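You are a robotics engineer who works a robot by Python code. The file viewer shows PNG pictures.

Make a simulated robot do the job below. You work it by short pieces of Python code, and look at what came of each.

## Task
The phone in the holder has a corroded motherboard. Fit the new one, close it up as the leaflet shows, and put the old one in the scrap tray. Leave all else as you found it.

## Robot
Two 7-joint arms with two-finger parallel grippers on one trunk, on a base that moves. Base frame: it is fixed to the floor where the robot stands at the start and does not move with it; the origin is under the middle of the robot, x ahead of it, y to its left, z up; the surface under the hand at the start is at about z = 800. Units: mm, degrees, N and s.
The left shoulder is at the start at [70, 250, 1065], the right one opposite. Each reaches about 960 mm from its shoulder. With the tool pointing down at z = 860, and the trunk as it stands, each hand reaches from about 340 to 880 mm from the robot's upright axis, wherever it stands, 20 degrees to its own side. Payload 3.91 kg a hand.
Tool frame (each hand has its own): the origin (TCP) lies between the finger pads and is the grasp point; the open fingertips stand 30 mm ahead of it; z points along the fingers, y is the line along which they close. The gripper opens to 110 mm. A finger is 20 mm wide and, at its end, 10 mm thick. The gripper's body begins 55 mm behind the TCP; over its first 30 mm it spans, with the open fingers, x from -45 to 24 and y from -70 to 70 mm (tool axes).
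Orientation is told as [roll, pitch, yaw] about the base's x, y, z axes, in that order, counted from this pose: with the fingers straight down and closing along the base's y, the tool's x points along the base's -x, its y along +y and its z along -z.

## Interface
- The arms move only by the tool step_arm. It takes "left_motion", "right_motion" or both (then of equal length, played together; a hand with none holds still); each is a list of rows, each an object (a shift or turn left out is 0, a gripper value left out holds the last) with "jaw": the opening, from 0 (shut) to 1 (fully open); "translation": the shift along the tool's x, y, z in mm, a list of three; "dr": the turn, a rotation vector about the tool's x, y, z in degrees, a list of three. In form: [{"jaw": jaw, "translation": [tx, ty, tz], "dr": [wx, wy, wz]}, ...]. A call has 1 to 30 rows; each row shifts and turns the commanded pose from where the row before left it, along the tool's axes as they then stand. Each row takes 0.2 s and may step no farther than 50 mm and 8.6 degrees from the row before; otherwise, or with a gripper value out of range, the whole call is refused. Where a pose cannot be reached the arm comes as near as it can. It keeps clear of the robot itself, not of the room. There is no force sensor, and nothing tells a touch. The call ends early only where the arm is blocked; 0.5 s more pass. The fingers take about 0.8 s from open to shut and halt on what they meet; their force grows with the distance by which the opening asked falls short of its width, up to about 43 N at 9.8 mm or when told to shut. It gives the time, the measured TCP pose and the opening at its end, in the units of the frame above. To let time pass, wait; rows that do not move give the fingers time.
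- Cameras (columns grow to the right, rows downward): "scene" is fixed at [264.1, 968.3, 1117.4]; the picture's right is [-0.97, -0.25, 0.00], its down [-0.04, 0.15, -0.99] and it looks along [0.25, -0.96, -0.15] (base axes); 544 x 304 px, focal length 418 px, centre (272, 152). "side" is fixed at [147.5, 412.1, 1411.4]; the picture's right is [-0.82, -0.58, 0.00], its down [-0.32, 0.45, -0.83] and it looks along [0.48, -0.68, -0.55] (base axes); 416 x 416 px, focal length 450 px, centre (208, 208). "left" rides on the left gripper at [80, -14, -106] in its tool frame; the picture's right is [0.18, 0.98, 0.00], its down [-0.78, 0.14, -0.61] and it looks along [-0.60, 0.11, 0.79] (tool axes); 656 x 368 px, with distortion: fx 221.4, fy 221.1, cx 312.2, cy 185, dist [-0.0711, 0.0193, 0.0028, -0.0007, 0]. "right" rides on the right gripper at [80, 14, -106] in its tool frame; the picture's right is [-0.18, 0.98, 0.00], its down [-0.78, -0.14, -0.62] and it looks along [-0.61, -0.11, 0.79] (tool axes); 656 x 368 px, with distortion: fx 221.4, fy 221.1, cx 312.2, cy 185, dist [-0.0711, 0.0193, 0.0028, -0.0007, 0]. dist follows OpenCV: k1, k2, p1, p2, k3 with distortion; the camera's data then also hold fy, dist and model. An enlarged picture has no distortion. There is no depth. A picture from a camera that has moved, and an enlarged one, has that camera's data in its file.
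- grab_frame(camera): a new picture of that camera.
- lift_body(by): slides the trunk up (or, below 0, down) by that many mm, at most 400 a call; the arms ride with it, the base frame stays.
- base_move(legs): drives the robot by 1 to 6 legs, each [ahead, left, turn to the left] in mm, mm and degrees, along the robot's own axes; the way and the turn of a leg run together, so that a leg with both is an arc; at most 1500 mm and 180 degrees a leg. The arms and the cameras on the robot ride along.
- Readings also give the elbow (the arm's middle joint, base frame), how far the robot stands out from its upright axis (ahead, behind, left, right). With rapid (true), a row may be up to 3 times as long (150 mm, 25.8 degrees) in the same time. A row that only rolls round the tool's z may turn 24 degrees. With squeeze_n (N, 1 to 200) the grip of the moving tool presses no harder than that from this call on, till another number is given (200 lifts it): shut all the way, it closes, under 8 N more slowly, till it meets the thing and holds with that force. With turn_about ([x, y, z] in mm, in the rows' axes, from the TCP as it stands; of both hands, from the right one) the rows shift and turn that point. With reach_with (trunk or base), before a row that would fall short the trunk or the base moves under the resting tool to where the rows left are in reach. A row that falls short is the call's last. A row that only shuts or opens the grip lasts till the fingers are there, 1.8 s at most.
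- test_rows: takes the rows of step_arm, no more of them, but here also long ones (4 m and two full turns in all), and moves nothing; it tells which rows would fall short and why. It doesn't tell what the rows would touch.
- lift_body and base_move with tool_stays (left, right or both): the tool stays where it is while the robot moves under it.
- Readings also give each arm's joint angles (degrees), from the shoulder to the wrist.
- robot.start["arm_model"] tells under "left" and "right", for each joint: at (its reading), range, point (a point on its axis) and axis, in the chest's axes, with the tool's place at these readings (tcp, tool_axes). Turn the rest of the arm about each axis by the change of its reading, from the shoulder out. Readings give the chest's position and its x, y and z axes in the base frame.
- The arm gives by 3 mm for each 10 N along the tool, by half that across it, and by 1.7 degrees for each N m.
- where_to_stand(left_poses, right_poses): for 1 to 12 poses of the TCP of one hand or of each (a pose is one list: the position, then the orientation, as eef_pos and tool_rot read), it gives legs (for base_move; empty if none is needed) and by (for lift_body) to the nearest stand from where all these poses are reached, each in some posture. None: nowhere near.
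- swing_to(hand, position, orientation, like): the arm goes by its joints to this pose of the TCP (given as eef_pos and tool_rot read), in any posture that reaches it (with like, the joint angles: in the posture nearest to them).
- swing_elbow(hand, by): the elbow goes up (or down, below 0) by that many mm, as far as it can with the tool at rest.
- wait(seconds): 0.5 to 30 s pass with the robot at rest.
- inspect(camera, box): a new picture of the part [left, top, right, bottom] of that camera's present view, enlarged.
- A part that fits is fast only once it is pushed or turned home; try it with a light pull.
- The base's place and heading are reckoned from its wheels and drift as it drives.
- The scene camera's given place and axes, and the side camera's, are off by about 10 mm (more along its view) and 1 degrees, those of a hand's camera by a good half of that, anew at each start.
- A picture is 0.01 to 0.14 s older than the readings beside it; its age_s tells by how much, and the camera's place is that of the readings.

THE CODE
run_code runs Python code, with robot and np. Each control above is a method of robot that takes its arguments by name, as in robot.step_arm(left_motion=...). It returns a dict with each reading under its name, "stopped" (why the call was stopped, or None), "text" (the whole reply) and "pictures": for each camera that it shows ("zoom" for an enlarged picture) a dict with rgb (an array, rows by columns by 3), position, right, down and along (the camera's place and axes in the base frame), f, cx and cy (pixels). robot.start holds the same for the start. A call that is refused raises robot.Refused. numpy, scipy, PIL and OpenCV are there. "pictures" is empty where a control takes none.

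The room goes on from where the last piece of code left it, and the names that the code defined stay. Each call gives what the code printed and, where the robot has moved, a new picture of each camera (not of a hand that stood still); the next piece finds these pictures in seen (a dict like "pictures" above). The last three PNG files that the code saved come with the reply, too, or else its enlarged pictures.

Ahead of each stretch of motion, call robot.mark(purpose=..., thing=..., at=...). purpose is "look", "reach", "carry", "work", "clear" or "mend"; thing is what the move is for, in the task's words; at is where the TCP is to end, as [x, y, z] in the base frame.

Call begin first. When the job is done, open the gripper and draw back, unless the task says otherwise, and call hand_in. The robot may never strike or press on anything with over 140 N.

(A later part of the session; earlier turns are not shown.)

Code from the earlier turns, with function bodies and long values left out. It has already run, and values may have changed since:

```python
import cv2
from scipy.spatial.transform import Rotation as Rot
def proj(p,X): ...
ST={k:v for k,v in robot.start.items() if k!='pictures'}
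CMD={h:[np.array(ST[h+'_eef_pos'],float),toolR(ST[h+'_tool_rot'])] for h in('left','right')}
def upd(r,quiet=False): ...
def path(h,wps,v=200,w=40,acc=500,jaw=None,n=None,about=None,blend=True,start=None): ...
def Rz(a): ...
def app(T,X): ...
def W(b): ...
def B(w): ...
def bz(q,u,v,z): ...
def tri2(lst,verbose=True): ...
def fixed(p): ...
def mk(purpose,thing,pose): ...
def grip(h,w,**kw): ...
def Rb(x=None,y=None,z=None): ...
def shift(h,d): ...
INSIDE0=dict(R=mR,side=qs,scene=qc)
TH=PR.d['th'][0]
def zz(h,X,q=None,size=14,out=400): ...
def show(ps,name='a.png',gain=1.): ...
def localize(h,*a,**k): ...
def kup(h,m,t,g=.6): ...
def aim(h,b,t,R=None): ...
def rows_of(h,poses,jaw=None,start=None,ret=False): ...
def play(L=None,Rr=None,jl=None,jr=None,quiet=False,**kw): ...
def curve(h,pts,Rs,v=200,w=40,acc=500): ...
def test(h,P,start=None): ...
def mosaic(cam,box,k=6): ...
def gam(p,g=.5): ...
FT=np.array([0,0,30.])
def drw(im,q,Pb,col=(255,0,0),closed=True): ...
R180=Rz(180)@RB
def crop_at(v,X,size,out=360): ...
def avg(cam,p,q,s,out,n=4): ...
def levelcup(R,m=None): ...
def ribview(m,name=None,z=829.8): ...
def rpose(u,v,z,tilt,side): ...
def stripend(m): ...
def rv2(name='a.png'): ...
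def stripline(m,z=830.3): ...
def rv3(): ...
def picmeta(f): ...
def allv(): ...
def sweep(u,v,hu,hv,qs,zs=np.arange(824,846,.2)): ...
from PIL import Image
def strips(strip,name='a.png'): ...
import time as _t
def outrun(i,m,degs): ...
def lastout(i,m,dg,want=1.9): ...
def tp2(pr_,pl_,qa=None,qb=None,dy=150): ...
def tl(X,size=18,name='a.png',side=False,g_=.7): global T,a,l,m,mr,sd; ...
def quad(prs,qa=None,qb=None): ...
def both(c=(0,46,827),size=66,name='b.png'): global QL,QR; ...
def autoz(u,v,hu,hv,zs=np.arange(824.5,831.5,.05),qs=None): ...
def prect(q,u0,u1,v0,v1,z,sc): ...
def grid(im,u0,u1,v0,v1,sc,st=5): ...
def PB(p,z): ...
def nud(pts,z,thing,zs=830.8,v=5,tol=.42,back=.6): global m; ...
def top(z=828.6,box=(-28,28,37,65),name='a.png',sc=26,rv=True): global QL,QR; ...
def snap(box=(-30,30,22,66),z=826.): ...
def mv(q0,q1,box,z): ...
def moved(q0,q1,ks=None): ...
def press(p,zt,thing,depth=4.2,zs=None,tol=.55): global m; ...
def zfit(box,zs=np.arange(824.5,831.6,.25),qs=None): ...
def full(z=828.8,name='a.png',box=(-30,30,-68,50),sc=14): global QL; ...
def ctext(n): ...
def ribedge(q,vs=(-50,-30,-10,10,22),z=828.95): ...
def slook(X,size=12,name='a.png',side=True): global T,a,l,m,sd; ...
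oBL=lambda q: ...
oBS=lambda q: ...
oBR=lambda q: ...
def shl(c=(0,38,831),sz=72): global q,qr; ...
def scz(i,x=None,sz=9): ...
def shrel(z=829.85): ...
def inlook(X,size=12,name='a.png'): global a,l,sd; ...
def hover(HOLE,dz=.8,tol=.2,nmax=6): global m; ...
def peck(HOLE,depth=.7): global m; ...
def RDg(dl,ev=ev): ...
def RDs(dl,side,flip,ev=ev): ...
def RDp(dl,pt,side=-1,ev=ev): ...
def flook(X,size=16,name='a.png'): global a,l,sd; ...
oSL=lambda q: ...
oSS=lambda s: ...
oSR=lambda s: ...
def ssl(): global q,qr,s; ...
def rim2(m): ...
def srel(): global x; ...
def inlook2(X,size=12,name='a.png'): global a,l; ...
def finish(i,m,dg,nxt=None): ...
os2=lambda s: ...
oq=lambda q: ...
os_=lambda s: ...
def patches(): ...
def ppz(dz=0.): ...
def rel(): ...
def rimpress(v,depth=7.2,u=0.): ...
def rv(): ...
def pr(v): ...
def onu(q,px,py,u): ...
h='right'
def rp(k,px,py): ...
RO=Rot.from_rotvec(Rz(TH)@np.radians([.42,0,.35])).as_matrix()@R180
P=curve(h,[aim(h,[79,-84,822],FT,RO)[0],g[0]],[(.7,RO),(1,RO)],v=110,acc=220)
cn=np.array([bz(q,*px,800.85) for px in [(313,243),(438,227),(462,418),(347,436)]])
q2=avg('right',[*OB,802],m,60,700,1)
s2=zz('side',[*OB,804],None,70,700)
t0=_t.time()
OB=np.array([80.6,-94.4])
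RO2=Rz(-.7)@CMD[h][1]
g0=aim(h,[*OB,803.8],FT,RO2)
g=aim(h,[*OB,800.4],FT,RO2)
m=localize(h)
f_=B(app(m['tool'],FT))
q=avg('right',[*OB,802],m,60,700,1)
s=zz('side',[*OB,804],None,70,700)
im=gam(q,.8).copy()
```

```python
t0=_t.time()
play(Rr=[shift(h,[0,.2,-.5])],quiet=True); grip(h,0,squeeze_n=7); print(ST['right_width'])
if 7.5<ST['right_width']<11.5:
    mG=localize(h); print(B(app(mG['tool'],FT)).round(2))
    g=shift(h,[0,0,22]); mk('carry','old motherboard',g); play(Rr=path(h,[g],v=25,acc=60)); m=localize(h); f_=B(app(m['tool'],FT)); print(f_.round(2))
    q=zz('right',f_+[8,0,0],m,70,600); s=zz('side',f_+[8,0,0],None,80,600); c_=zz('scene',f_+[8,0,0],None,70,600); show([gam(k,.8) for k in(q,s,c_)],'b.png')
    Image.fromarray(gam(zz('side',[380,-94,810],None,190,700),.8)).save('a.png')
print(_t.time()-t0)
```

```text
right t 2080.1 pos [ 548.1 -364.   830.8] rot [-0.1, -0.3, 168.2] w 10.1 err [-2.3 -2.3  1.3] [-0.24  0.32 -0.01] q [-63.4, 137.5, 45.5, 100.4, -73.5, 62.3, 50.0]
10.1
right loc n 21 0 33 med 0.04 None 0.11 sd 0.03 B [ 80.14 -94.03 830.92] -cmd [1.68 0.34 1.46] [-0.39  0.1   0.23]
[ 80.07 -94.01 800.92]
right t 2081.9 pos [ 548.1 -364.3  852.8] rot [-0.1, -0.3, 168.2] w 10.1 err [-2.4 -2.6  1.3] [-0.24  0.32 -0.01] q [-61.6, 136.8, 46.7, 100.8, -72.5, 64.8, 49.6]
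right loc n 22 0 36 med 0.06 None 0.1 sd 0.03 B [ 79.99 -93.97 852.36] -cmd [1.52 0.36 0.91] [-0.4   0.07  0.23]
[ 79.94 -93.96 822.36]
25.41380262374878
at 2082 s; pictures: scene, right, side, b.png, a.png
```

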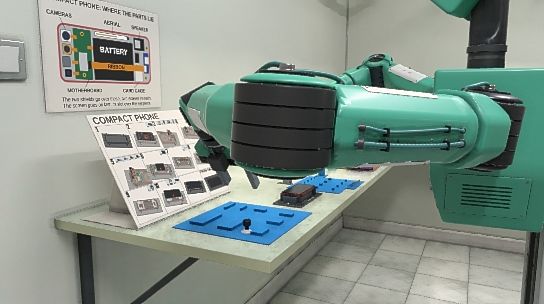

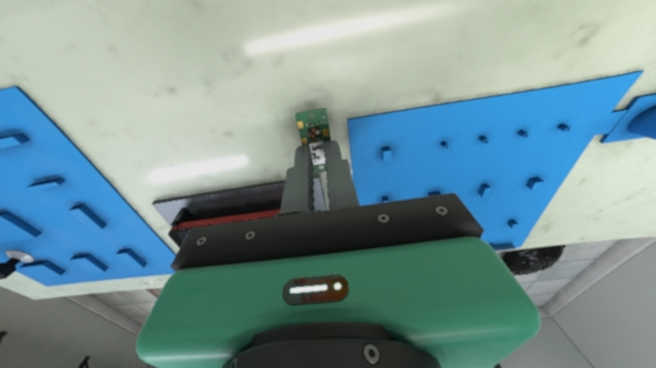

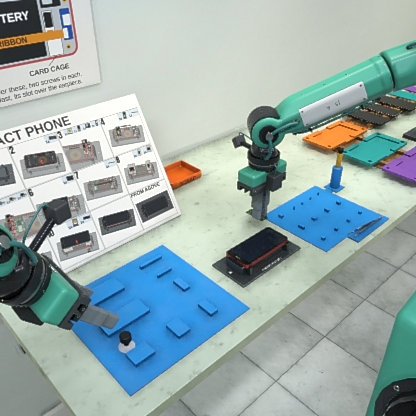

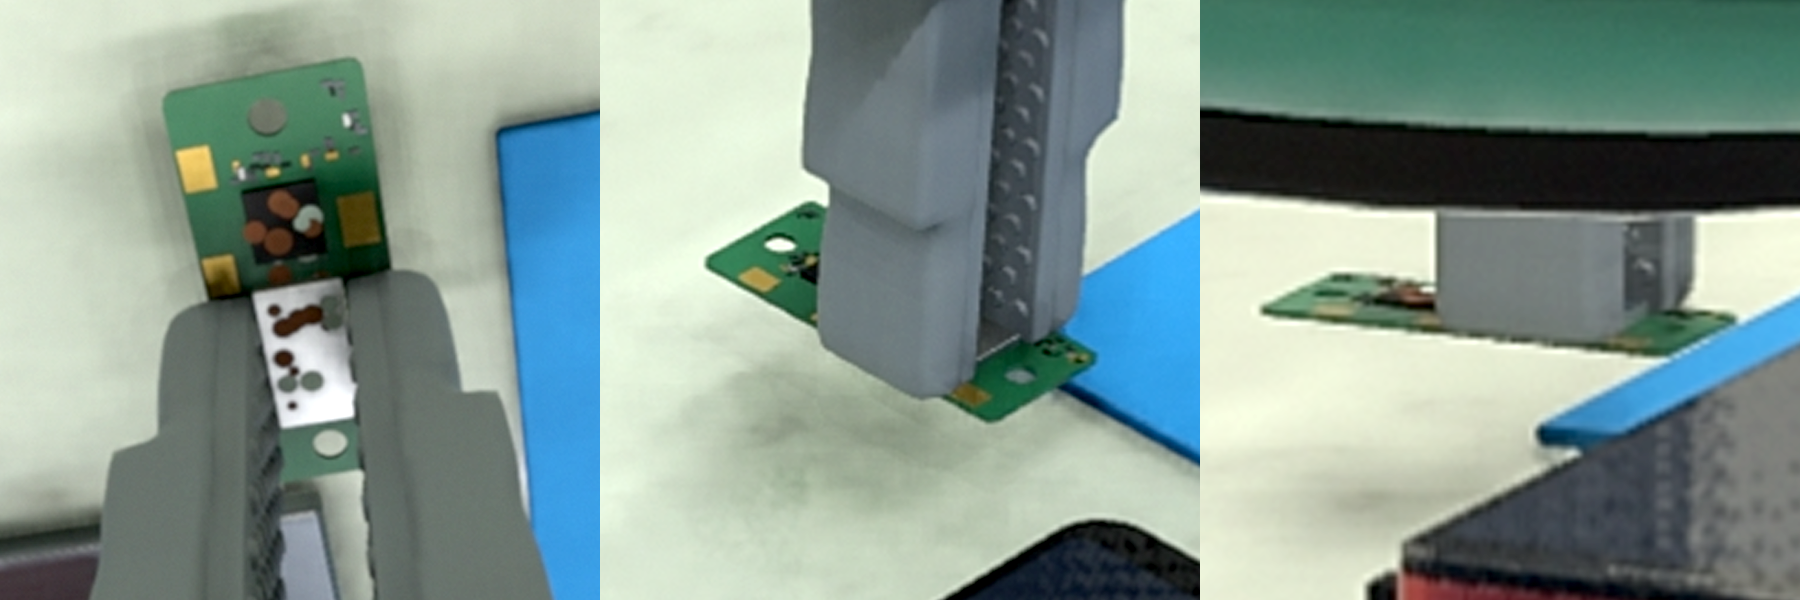

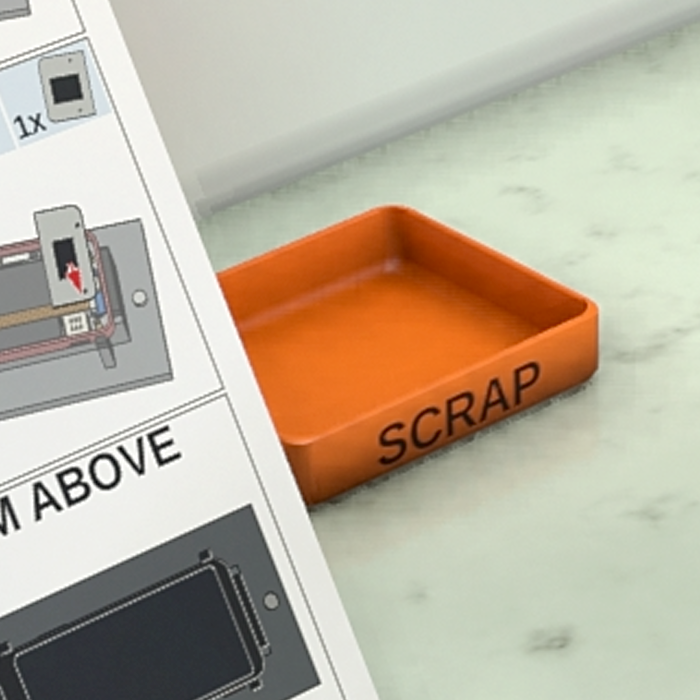

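```python
st=zz('side',[380,-94,810],None,190,700)
print('rim',[bz(st,*p,820).round(0).tolist() for p in((390,207),(597,305),(295,445))],'floor',bz(st,400,262,801).round(0),'foot',bz(st,597,375,798.6).round(0),bz(st,312,505,798.6).round(0))
print('wall',bz(st,205,212,798.6).round(0),bz(st,695,25,798.6).round(0))
def RLn(l,yaw=0): a=np.radians(l); return Rz(yaw)@Rb(y=[0,-1,0],z=[np.sin(a),0,-np.cos(a)])
for l in(0,6,12,18,24):
    g=aim(h,[364,-96,806],FT,RLn(l)); g1=aim(h,[355,-96,845],FT,RLn(l))
    P=curve(h,[aim(h,[110,-96,850],FT,RLn(0))[0],g1[0],g[0]],[(.7,RLn(l)),(1,RLn(l))],v=200,acc=300)
    r=robot.test_rows(right_motion=rows_of(h,P)); print(l,len(P),r['text'][:420].replace('\n',' '))
print(ST['right_joint angles'],{k:v for k,v in ST.items() if 'chest' in k or 'stands' in k or 'base' in k})
Image.fromarray(gam(zz('scene',[300,-50,860],None,420,900),.8)).save('a.png')
```

```text
rim [[422.0, -144.0, 820.0], [339.0, -148.0, 820.0], [336.0, -40.0, 820.0]] floor [ 423. -148.  801.] foot [ 339. -147.  799.] [338. -46. 799.]
wall [ 490. -129.  799.] [ 486. -322.  798.]
0 12 right hand would fall short: row 5, 6, 7, 8, 9, 10, 11 (row 5: joint 1, 2 at its end (1 is at the shoulder); short by 5.0 mm and 0.0 degrees; no clear posture reaches the last pose from here; it does with the base 100.0 mm ahead and 0.0 to the left; it does with the tool turned by [-6.0, -29.0, 0.0] degrees about the base axes; with reach_with the robot looks for a place from which the rows are in reach)
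6 12 right hand would fall short: row 6, 7, 8, 9, 10, 11 (row 6: joint 1, 2 at its end (1 is at the shoulder); short by 29.0 mm and 1.0 degrees; no clear posture reaches the last pose from here; it does with the base 100.0 mm ahead and 0.0 to the left; it does with the tool turned by [-6.0, -29.0, 0.0] degrees about the base axes; with reach_with the robot looks for a place from which the rows are in reach)
12 12 right hand would fall short: row 6, 7, 8, 9, 10, 11 (row 6: joint 1, 2 at its end (1 is at the shoulder); short by 14.0 mm and 1.0 degrees; another posture of the arm reaches the last pose; with reach_with the robot looks for a place from which the rows are in reach)
18 12 right hand would fall short: row 7, 8, 9, 10, 11 (row 7: joint 1, 2 at its end (1 is at the shoulder); short by 34.0 mm and 3.0 degrees; another posture of the arm reaches the last pose; with reach_with the robot looks for a place from which the rows are in reach)
24 11 right hand would fall short: row 7, 8, 9, 10 (row 7: joint 1, 2 at its end (1 is at the shoulder); short by 38.0 mm and 4.0 degrees; another posture of the arm reaches the last pose; with reach_with the robot looks for a place from which the rows are in reach)
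[-61.6, 136.8, 46.7, 100.8, -72.5, 64.8, 49.6] {'stands out': [701.0, 290.0, 668.0, 601.0], 'chest position': [3.8, -0.8, 1065.9], 'chest axes': [[0.9901, -0.14, -0.0038], [0.14, 0.9902, -0.0002], [0.0038, -0.0003, 1.0]]}
at 2082 s; pictures: scene, side, a.png
```

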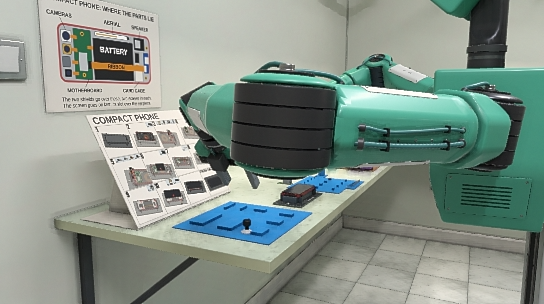

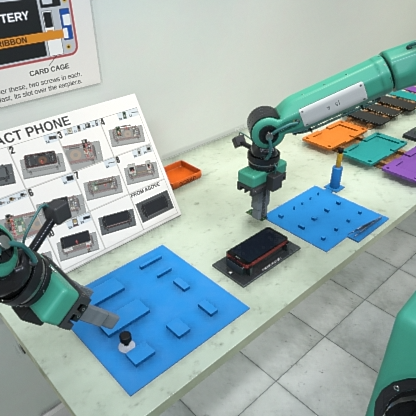

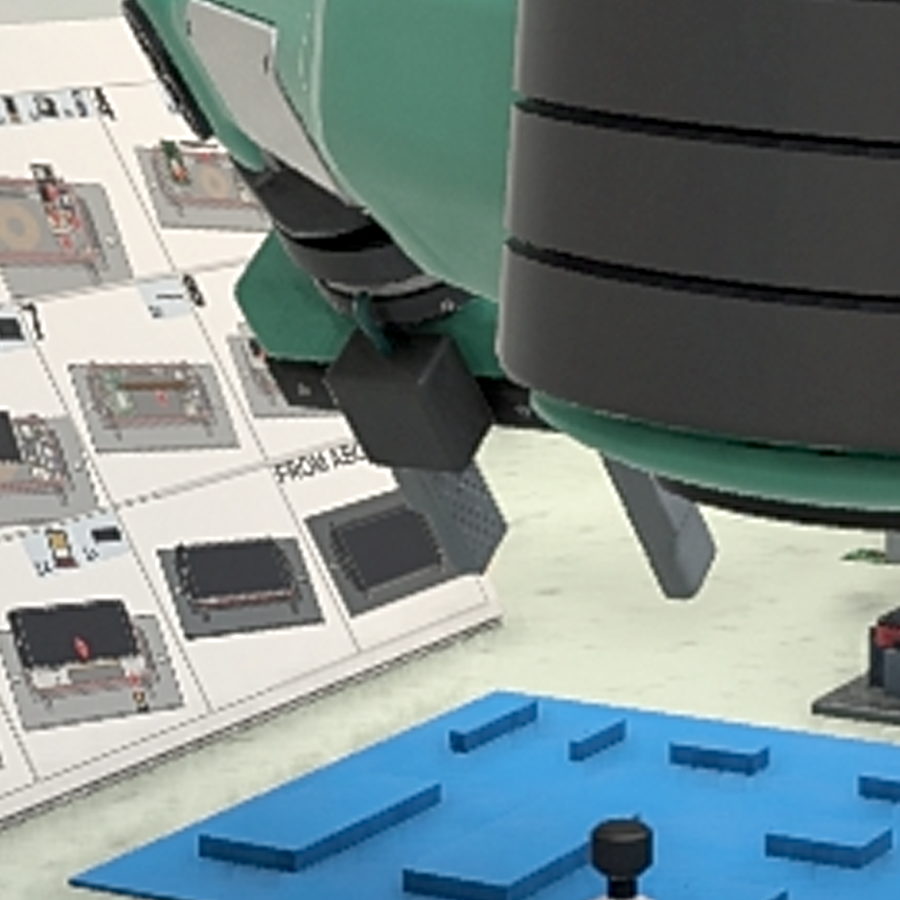

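```python
S1=fixed(mosaic('side',[0,60,220,330],3)); C1=fixed(mosaic('scene',[60,90,250,250],3))
print(S1['rgb'].shape,C1['rgb'].shape)
Image.fromarray(gam(S1,.8)).save('a.png'); Image.fromarray(gam(C1,.8)).save('b.png')
print({k:(B(np.array(v,float)).round(0) if 'elbow' in k else v) for k,v in ST.items() if 'elbow' in k}); print([k for k in ST])
for d in(110,130,150):
    g=aim(h,[370-d,-96,803],FT,RLn(0)); g1=aim(h,[368-d,-96,845],FT,RLn(0))
    P=curve(h,[aim(h,[110,-96,848],FT,RLn(0))[0],g1[0],g[0]],[(.7,RLn(0)),(1,RLn(0))],v=200,acc=300)
    r=robot.test_rows(right_motion=rows_of(h,P)); print(d,len(P),r['text'][:200].replace('\n',' '))
print(B(np.array([0,0,0.])))
```

```text
(957, 702, 3) (546, 832, 3)
{'left_elbow': array([-292.,  757., 1094.]), 'right_elbow': array([-159., -340., 1198.])}
['stopped', 'text', 'time_s', 'left_eef_pos', 'left_tool_rot', 'left_width', 'left_joint angles', 'left_elbow', 'right_eef_pos', 'right_tool_rot', 'right_width', 'right_joint angles', 'right_elbow', 'trunk travel left (down, up)', 'robot x, y, heading', 'stands out', 'chest position', 'chest axes', 'arm_model', "left joints allow a turn about the tool's z of", "right joints allow a turn about the tool's z of", 'left hand out of reach, approached as far as the arm can', 'right hand out of reach, approached as far as the arm can']
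110 9 right hand would fall short: row 5, 6, 7, 8 (row 5: joint 1, 2 at its end (1 is at the shoulder); short by 15.0 mm and 0.0 degrees; another posture of the arm reaches the last pose; with reach_with th
130 9 right hand would fall short: row 5, 6, 7, 8 (row 5: joint 1, 2 at its end (1 is at the shoulder); short by 4.0 mm and 0.0 degrees; another posture of the arm reaches the last pose; with reach_with the
150 8 right hand would fall short: row 5, 6, 7 (row 5: joint 1, 2 at its end (1 is at the shoulder); short by 14.0 mm and 0.0 degrees; another posture of the arm reaches the last pose; with reach_with the r
[-532.69482052  151.51363663    0.04886843]
at 2082 s; pictures: scene, side, a.png, b.png
```

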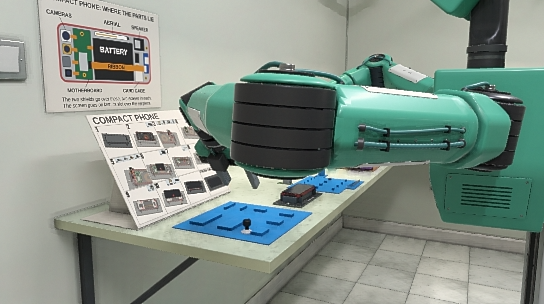

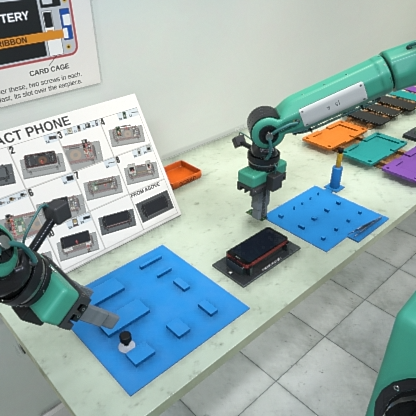

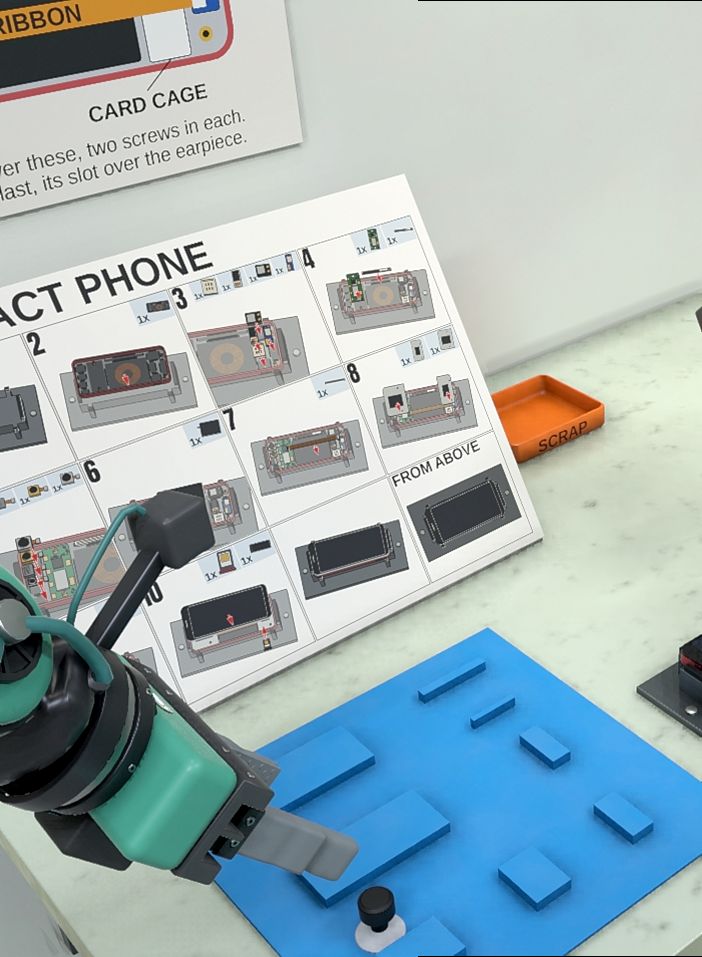

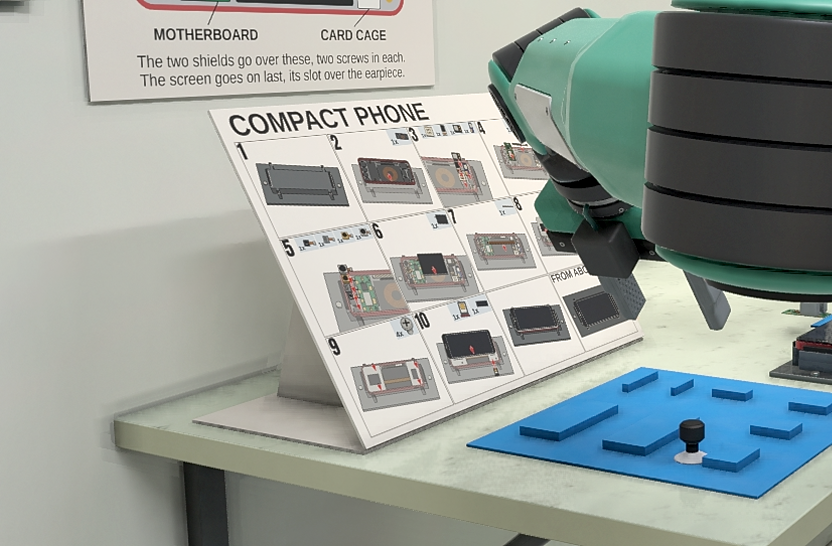

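```python
tri2([(S1,542,540),(C1,641,339)]); print('left bottom',bz(C1,364,452,798.6).round(0),'right bottom',bz(S1,542,541,798.6).round(0))
n_=np.cross(np.array([0,1.,0]),np.array([.55,0,.83]))
print([ (j['range']) for j in robot.start['arm_model']['right']['joints']] if 'joints' in robot.start['arm_model']['right'] else str(robot.start['arm_model']['right'])[:700])
for du,dv in((120,0),(120,50),(120,100),(140,40),(140,70),(160,30),(170,0),(180,0)):
    g=aim(h,[367-du,-96-dv,803],FT,RLn(0)); g1=aim(h,[365-du,-96-dv,845],FT,RLn(0))
    P=curve(h,[aim(h,[100,-96-dv*.2,848],FT,RLn(0))[0],g1[0],g[0]],[(.7,RLn(0)),(1,RLn(0))],v=200,acc=300)
    r=robot.test_rows(right_motion=rows_of(h,P)); print(du,dv,len(P),r['text'][:130].replace('\n',' '))
def pose6(g): return list(np.round(g[0],1))+[0,0,168.6]
r=robot.where_to_stand(right_poses=[pose6(aim(h,[367,-96,803],FT,RLn(0))),pose6(aim(h,[365,-96,845],FT,RLn(0)))]); print(r['text'][:400])
```

```text
B [233.76  16.14 799.04] miss [0.88, 0.88]
left bottom [233. 431. 799.] right bottom [232.  17. 799.]
{'at': [10.57, 113.91, 0.39, 126.03, -64.24, 85.26, -147.25], 'range': [[-66.0, 170.0], [-23.0, 147.0], [-147.0, 147.0], [2.0, 144.0], [-164.0, 164.0], [-115.0, 115.0], [-172.0, 172.0]], 'point': [[66.8, -172.8, 0.8], [66.8, -248.4, 0.9], [57.7, -358.1, 48.8], [56.2, -613.8, 164.6], [165.7, -564.6, 163.9], [376.6, -428.8, 143.9], [376.8, -428.9, 88.9]], 'axis': [[0.0, -1.0, 0.0015], [-0.9825, -0.0003, -0.1864], [-0.0755, -0.9136, 0.3995], [-0.177, 0.4066, 0.8963], [0.838, 0.5398, -0.0793], [-0.5418, 0.8405, -0.0034], [0.0046, -0.0011, -1.0]], 'slides': [False, False, False, False, False, False, False], 'tcp': [377.5, -429.0, -46.1], 'tool_axes': [[-1.0, -0.0009, -0.0046], [-0.0009, 1.0, -0.0
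120 0 9 right hand would fall short: row 5, 6, 7, 8 (row 5: joint 1, 2 at its end (1 is at the shoulder); short by 7.0 mm and 0.0 degrees;
120 50 9 right hand would fall short: row 6, 7, 8 (row 6: joint 1, 2 at its end (1 is at the shoulder); short by 21.0 mm and 0.0 degrees; a
120 100 10 right hand would fall short: row 7, 8, 9 (row 7: joint 1, 2 at its end (1 is at the shoulder); short by 9.0 mm and 0.0 degrees; an
140 40 9 right hand would fall short: row 6, 7, 8 (row 6: joint 1, 2 at its end (1 is at the shoulder); short by 11.0 mm and 0.0 degrees; a
140 70 9 right hand would fall short: row 7, 8 (row 7: joint 1, 2 at its end (1 is at the shoulder); short by 18.0 mm and 0.0 degrees; anot
160 30 8 right hand would fall short: row 6, 7 (row 6: joint 1, 2 at its end (1 is at the shoulder); short by 13.0 mm and 0.0 degrees; anot
170 0 8 right hand would fall short: row 6, 7 (row 6: joint 1, 2 at its end (1 is at the shoulder); short by 21.0 mm and 0.0 degrees; anot
180 0 8 right hand would fall short: row 6, 7 (row 6: joint 1, 2 at its end (1 is at the shoulder); short by 12.0 mm and 0.0 degrees; anot
legs: [[225.0, 0.0, 0.0]]
by: 0.0
at 2082 s; pictures: scene, side
```

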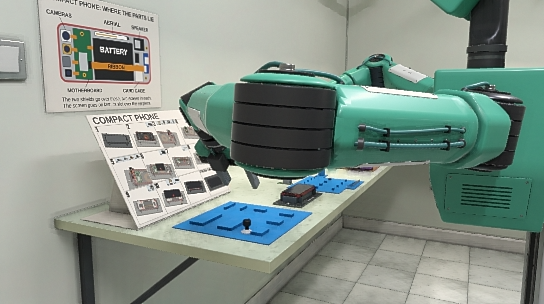

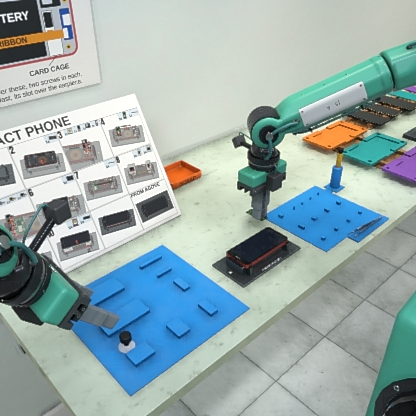

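```python
def moved(g,d,th): return (Rz(-th)@(g[0]-np.r_[d,0]),Rz(-th)@g[1])
def trial(du,dv,th,yaw=0):
    d=(Rz(TH)@[du,dv,0])[:2]; R_=RLn(0,yaw)
    g0=moved(aim(h,[110,-110,850],FT,RLn(0)),d,th); g1=moved(aim(h,[365,-98,848],FT,R_),d,th); g2=moved(aim(h,[367,-98,800],FT,R_),d,th)
    P=path(h,[g0,g1,g2],v=220,w=40,acc=2000); r=robot.test_rows(right_motion=rows_of(h,P)); return len(P),r['text'][:150].replace('\n',' ')
for a in((100,0,15),(100,0,25),(130,0,10),(130,0,15),(130,0,20),(130,0,28),(150,0,15),(130,50,15),(100,60,20)): print(a,trial(*a))
print(ST['robot x, y, heading'])
```

```text
(100, 0, 15) (13, 'every row is in reach')
(100, 0, 25) (15, 'every row is in reach')
(130, 0, 10) (12, 'every row is in reach')
(130, 0, 15) (13, 'every row is in reach')
(130, 0, 20) (14, 'every row is in reach')
(130, 0, 28) (16, 'every row is in reach')
(150, 0, 15) (14, 'every row is in reach')
(130, 50, 15) (14, 'every row is in reach')
(100, 60, 20) (15, 'every row is in reach')
[-0.2, -3.2, -8.3]
at 2082 s; pictures: scene, side
```

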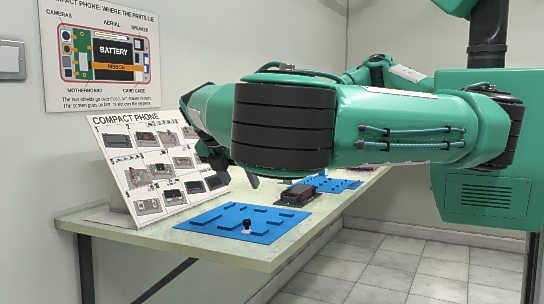

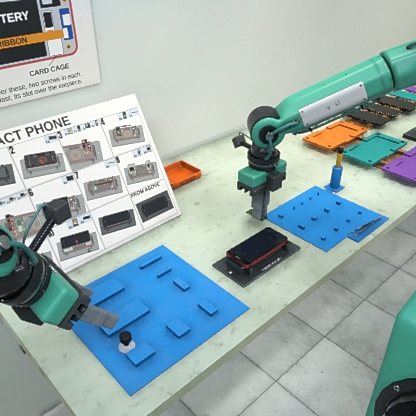

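```python
t0=_t.time(); print(ST['right_eef_pos'],ST['right_tool_rot'],ST['left_eef_pos'])
old={k:(np.array(ST[k+'_eef_pos'],float),np.array(ST[k+'_tool_rot'],float)) for k in('left','right')}; oldb=np.array(ST['robot x, y, heading'],float)
mk('carry','old motherboard',aim(h,[367,-96,803],FT,RLn(0)))
r=robot.base_move(legs=[[113,-21,15]],tool_stays='right'); upd(r); print(r['text'][:900])
print(B(np.array(ST['right_eef_pos'],float)).round(1),B(np.array(ST['left_eef_pos'],float)).round(1),ST['right_width'])
m=localize(h); print(B(app(m['tool'],FT)).round(2))
print(_t.time()-t0)
```

```text
[548.1, -364.3, 852.8] [-0.1, -0.3, 168.2] [551.5, 130.5, 947.8]
time_s: 2084.8
left_eef_pos: [614.3, 244.7, 947.6]
left_tool_rot: [-0.4, 38.4, 93.0]
left_width: 60.3
left_joint angles: [97.9, 61.6, -94.6, 111.2, -57.3, 64.1, -50.8]
left_elbow: [316.7, 600.5, 1091.6]
right_eef_pos: [549.1, -365.3, 852.7]
right_tool_rot: [-0.3, 0.2, 167.9]
right_width: 10.1
right_joint angles: [-37.0, 97.8, 30.1, 132.4, -90.4, 80.1, 65.8]
right_elbow: [312.9, -650.5, 1105.7]
trunk travel left (down, up): [-500.0, 440.0]
robot x, y, heading: [114.3, -24.4, 7.0]
stands out: [593.0, 290.0, 667.0, 724.0]
chest position: [116.3, -22.8, 1064.1]
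chest axes: [[0.9926, 0.1211, -0.0024], [-0.1211, 0.9926, 0.0006], [0.0025, -0.0003, 1.0]]
[ 77.9 -98.2 852.7] [ 20.9 512.6 947.9] 10.1
right loc n 23 0 35 med 0.05 None 0.11 sd 0.03 B [ 78.7  -97.62 852.7 ] -cmd [ 0.23 -3.28  1.25] [-0.16 -0.26 -0.23]
[ 78.82 -97.48 822.71]
12.780509948730469
at 2085 s; pictures: scene, left, side, 26557_zoom.png, 26558_zoom.png, 26559_zoom.png
```

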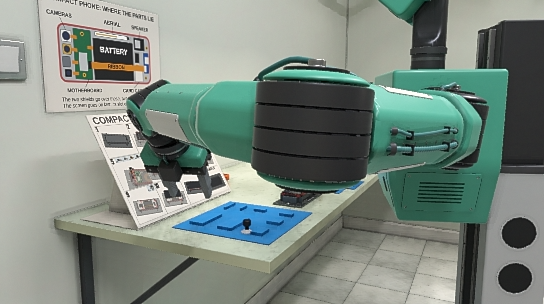

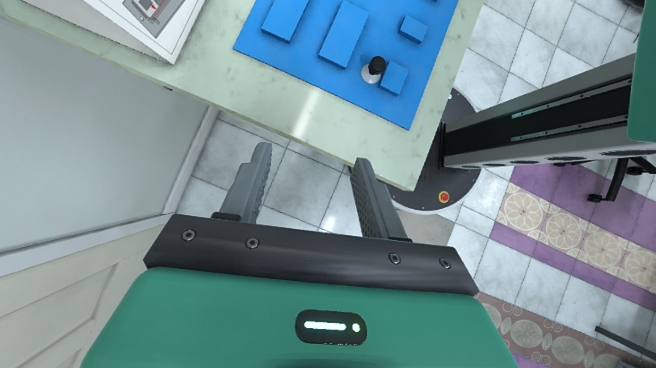

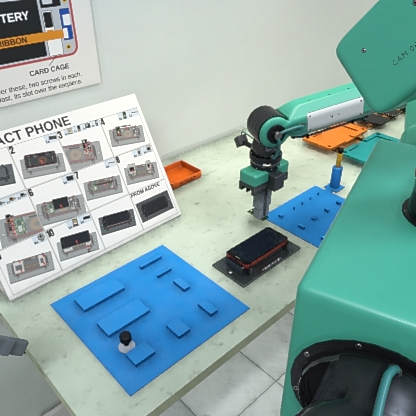

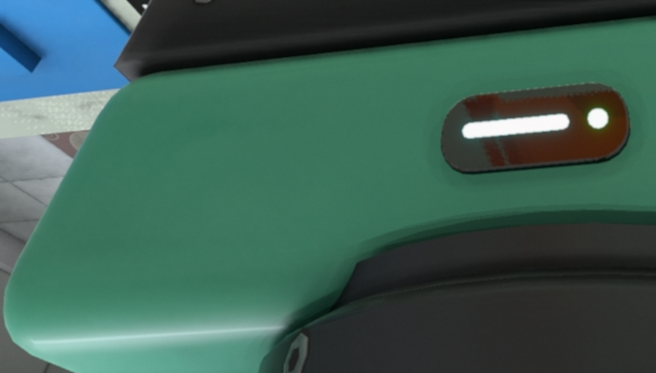

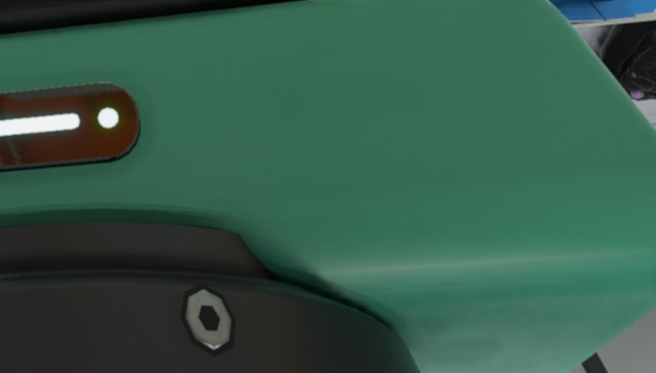

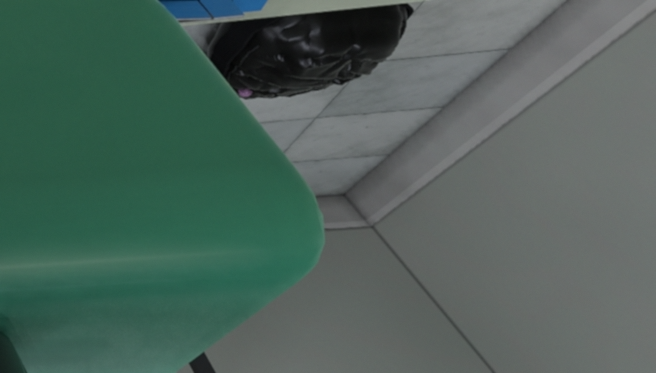

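```python
t0=_t.time(); kup(h,m,FT,1.)
RY=RLn(0,-65); g=aim(h,[373,-87,816],FT,RY)
P=curve(h,[aim(h,[115,-100,850],FT,RLn(0))[0],aim(h,[360,-92,852],FT,RY)[0],g[0]],[(.08,CMD[h][1]),(.75,RY),(1,RY)],v=160,w=38,acc=200)
print(len(P),[B(p+R@FT).round(0).tolist() for p,R in P][::2])
cam=[np.array([x_,y_,z_]) for x_ in(65,120) for y_ in(-15,45) for z_ in(-90,-160)]; body=[np.array([x_,y_,-55]) for x_ in(-45,24) for y_ in(-70,70)]
print('max u',max(B(p+R@c)[0] for p,R in P for c in cam+body).round(0),'max v beyond u200',max(B(p+R@c)[1] for p,R in P for c in cam+body if B(p+R@c)[0]>200).round(0))
if test(h,P):
    mk('carry','old motherboard',aim(h,[373,-87,804],FT,RY)); play(Rr=P); print(B(np.array(ST['right_eef_pos'],float)).round(1),ST['right_width'])
    m=localize(h); f_=B(app(m['tool'],FT)); print(f_.round(2))
    q=zz('right',[378,-94,810],m,150,800); s=zz('side',[378,-94,812],None,150,800); show([gam(q,.8),gam(s,.8)])
print(_t.time()-t0)
```

```text
16 [[82.0, -94.0, 824.0], [106.0, -96.0, 841.0], [151.0, -95.0, 849.0], [201.0, -94.0, 849.0], [251.0, -92.0, 850.0], [301.0, -91.0, 850.0], [357.0, -88.0, 845.0], [371.0, -84.0, 818.0]]
max u 446.0 max v beyond u200 -10.0
every row is in reach
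right t 2089.0 pos [ 839.3 -414.8  847.6] rot [-0.1, 0.5, 103.4] w 10.1 err [-1.6 -5.3  2.8] [-0.43 -0.18 -0.21] q [-63.6, 132.7, 39.3, 74.0, -63.2, 67.2, 96.9]
[372.1 -89.1 847.6] 10.1
right loc n 2 0 58 med 0.02 None 0.05 sd 0.16 B [372.36 -88.2  848.04] -cmd [-0.28 -4.56  3.28] [-0.46 -0.19 -0.28]
[372.48 -88.44 818.04]
15.56864309310913
at 2089 s; pictures: scene, right, side, a.png
```

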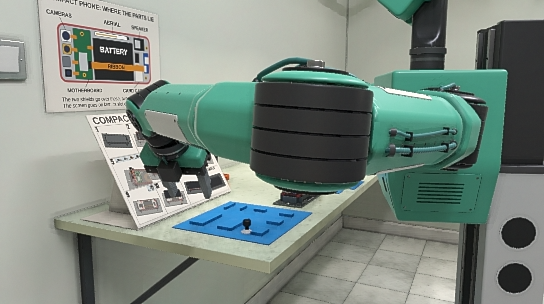

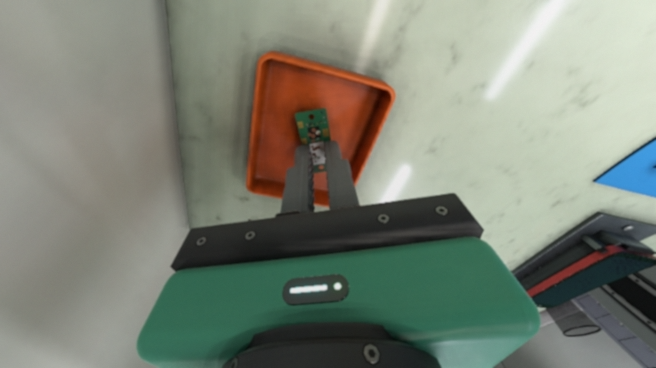

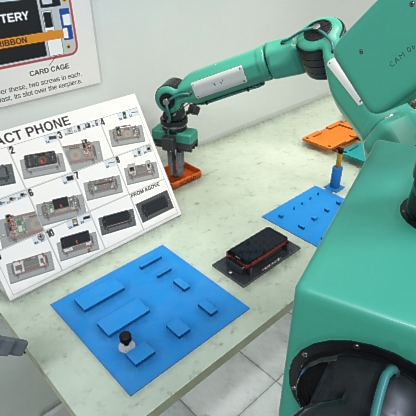

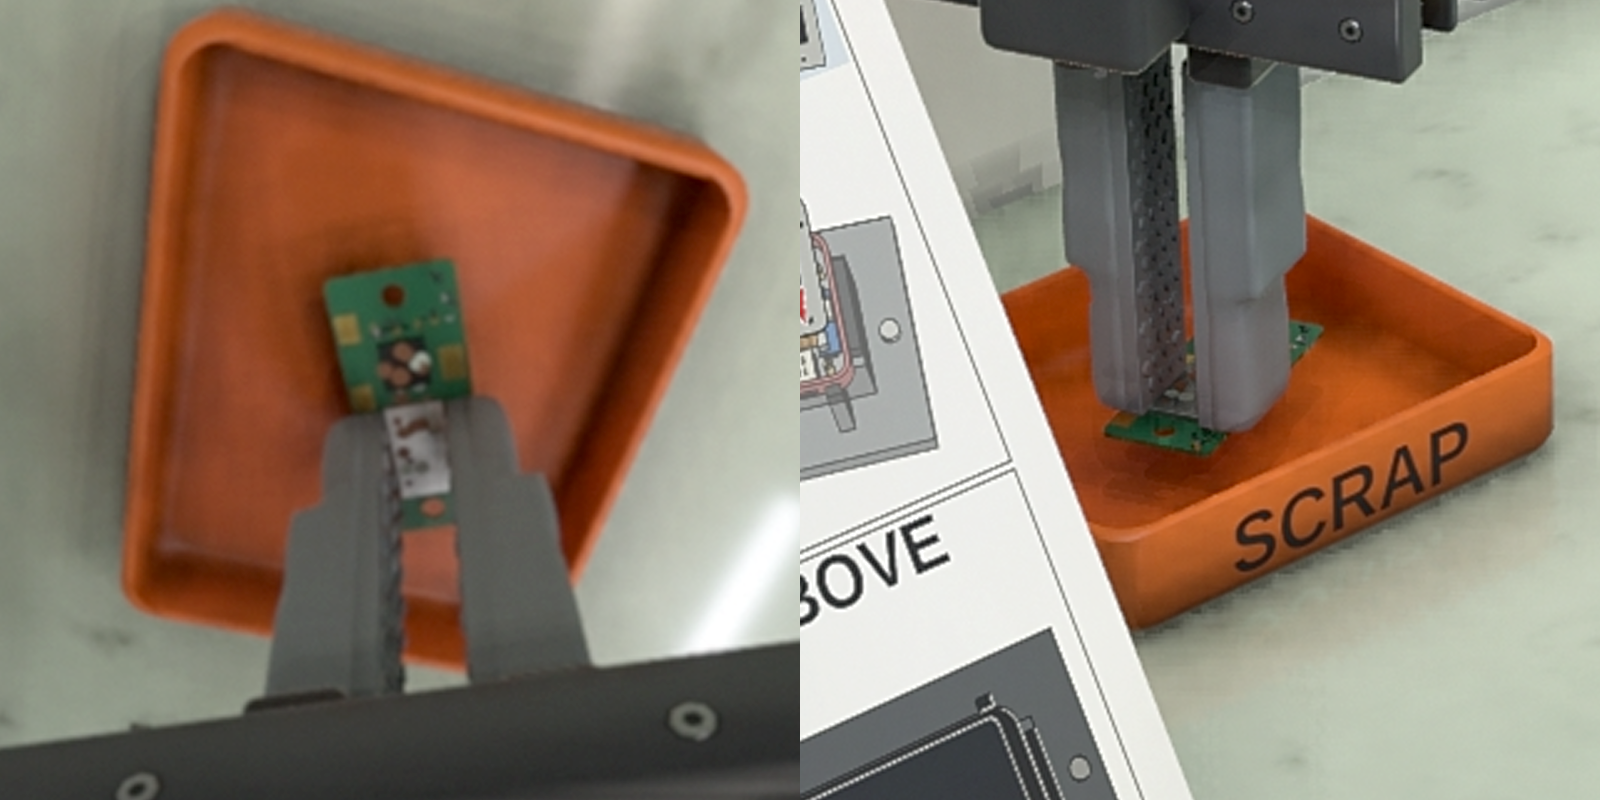

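```python
t0=_t.time(); kup(h,m,FT,1.)
g=shift(h,[0,0,-13.4]); P=path(h,[g],v=25,acc=100)
if test(h,P):
    play(Rr=P); print(B(np.array(ST['right_eef_pos'],float)).round(1),ST['right_width'])
    s0=zz('side',[378,-94,808],None,110,600)
    g1=shift(h,[0,0,40]); g2=aim(h,[215,-150,900],FT,RLn(0,-45)); mk('clear','old motherboard',g2)
    P=[tuple(CMD[h])]*3+curve(h,[g1[0],g2[0]],[(.25,CMD[h][1]),(1,g2[1])],v=150,acc=250); print([B(p+R@FT).round(0).tolist() for p,R in P])
    if test(h,P): play(Rr=P,jr=[15,19,20,20,22,26,34,44,54,60],squeeze_n=200)
    s=zz('side',[378,-94,808],None,110,600); m=localize(h); q=zz('right',[378,-94,805],m,130,600); show([gam(k,.8) for k in(s0,s,q)])
print(_t.time()-t0)
```

```text
every row is in reach
right t 2090.2 pos [ 838.5 -412.7  834.2] rot [-0.2, 0.5, 103.4] w 10.1 err [-2.4 -3.2  2.8] [-0.41 -0.28 -0.21] q [-63.7, 134.0, 36.2, 73.9, -61.0, 64.3, 96.2]
[370.9 -87.2 834.2] 10.1
[[373.0, -84.0, 801.0], [373.0, -84.0, 801.0], [373.0, -84.0, 801.0], [373.0, -84.0, 806.0], [373.0, -84.0, 818.0], [367.0, -86.0, 838.0], [346.0, -94.0, 851.0], [321.0, -104.0, 859.0], [297.0, -113.0, 868.0], [273.0, -123.0, 877.0], [249.0, -132.0, 885.0], [230.0, -139.0, 891.0], [219.0, -144.0, 895.0], [215.0, -145.0, 897.0]]
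every row is in reach
right t 2093.6 pos [ 672.5 -441.9  928.1] rot [-0.1, 0.3, 123.2] w 60.4 err [-1.9 -3.3  1.3] [-0.16 -0.21 -0.41] q [-31.2, 110.7, 26.6, 106.8, -75.1, 78.9, 89.3]
right loc n 11 0 58 med 0.08 None 0.08 sd 0.09 B [ 214.97 -148.27  928.18] -cmd [-0.19 -3.08  1.46] [-0.19 -0.21 -0.41]
22.98700475692749
at 2094 s; pictures: scene, right, side, a.png
```

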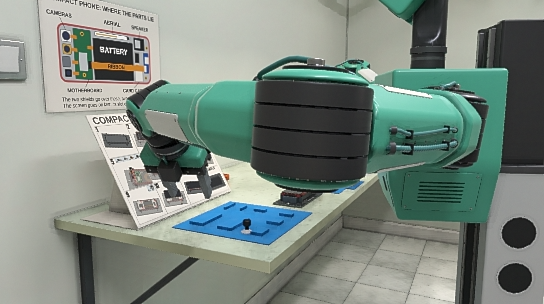

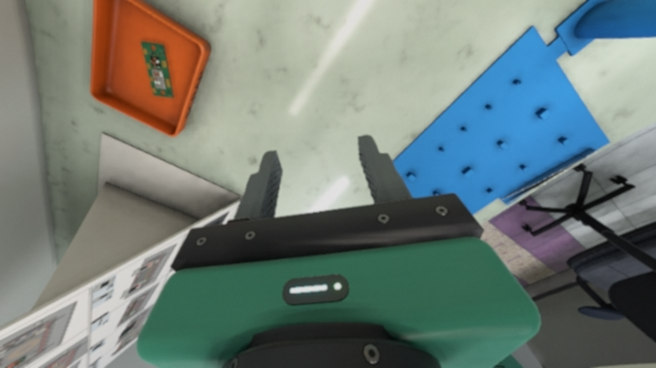

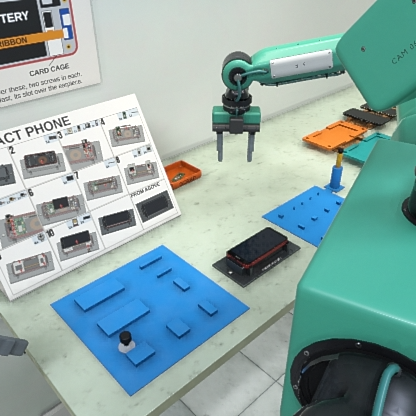

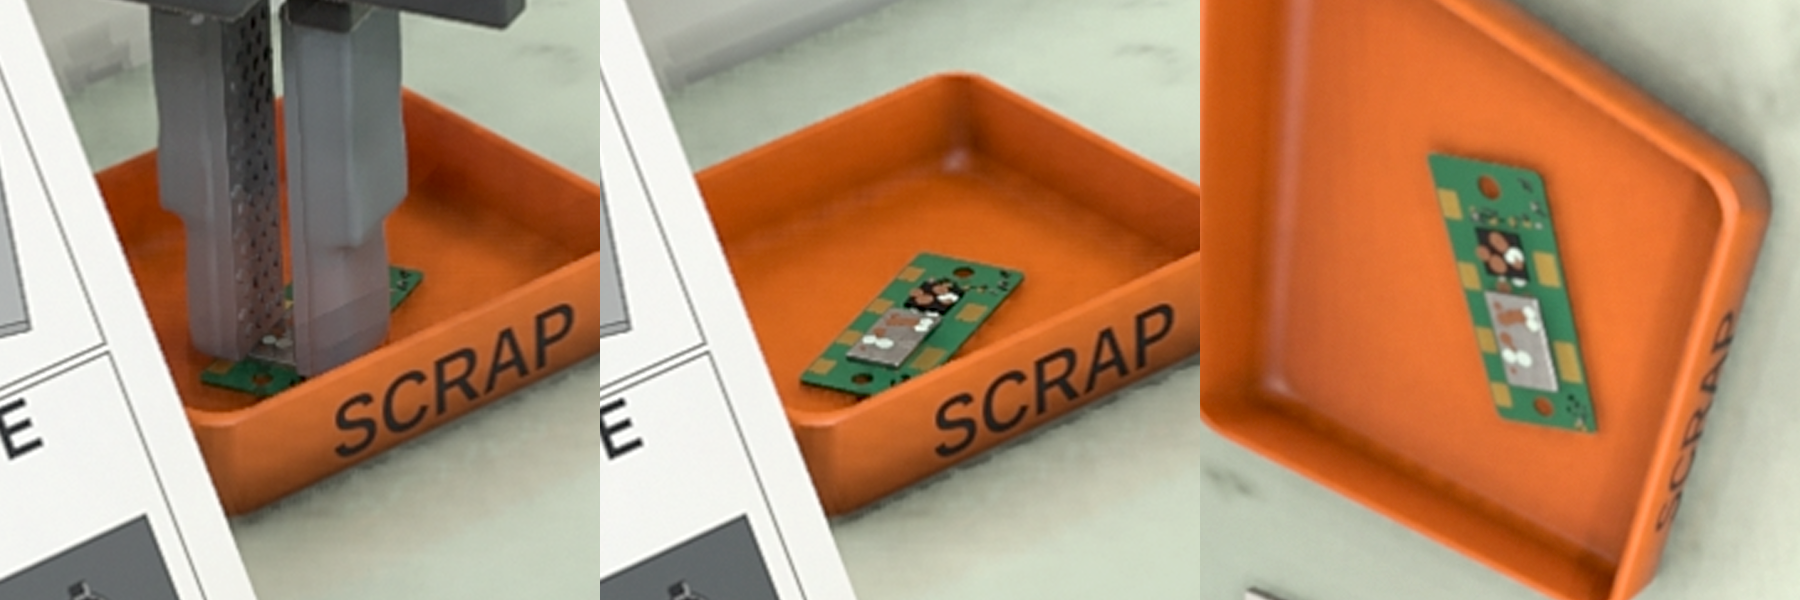

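```python
import os,glob
fs=glob.glob('*_zoom.png'); print(len(fs),os.getcwd())
nums=sorted(int(f.split('_')[0]) for f in fs); print(nums[:3],nums[-3:])
if fs:
    im=Image.open(f'{nums[-1]}_zoom.png'); print(im.info, im.size)
for k,v in INSIDE0.items(): print(k,v['rgb'].shape,[a for a in v if a!='rgb'])
names=[k for k,v in globals().items() if isinstance(v,dict) and 'rgb' in v and 'position' in v]
tiles=[]
for n in names:
    v=globals()[n]
    try:
        uv=proj(v,W([0,-35,828])); H_,W_=v['rgb'].shape[:2]
        if not(0<uv[0]<W_ and 0<uv[1]<H_): continue
        im=gam(crop_at(v,[0,-25,828],120,240),.7).copy(); cv2.putText(im,n,(2,16),0,.6,(255,0,255),2); tiles.append(im)
    except Exception as ex: pass
print(len(tiles)); tiles=tiles[:56]
while len(tiles)%8: tiles.append(np.zeros_like(tiles[0]))
Image.fromarray(np.concatenate([np.concatenate(tiles[i:i+8],1) for i in range(0,len(tiles),8)])).save('a.png')
show([gam(crop_at(v,[0,-25,828],110,640),.7) for k,v in INSIDE0.items()],'b.png')
```

```text
0 /workdir/runs/start0
[] []
R (1204, 1672, 3) ['position', 'right', 'down', 'along', 'f', 'cx', 'cy', 'age_s', 'cam', 'tool']
side (606, 666, 3) ['position', 'right', 'down', 'along', 'f', 'cx', 'cy', 'age_s', 'cam']
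scene (301, 539, 3) ['position', 'right', 'down', 'along', 'f', 'cx', 'cy', 'age_s', 'cam']
side2 (606, 666, 3) ['position', 'right', 'down', 'along', 'f', 'cx', 'cy', 'age_s', 'cam']
52
at 2094 s; pictures: a.png
```

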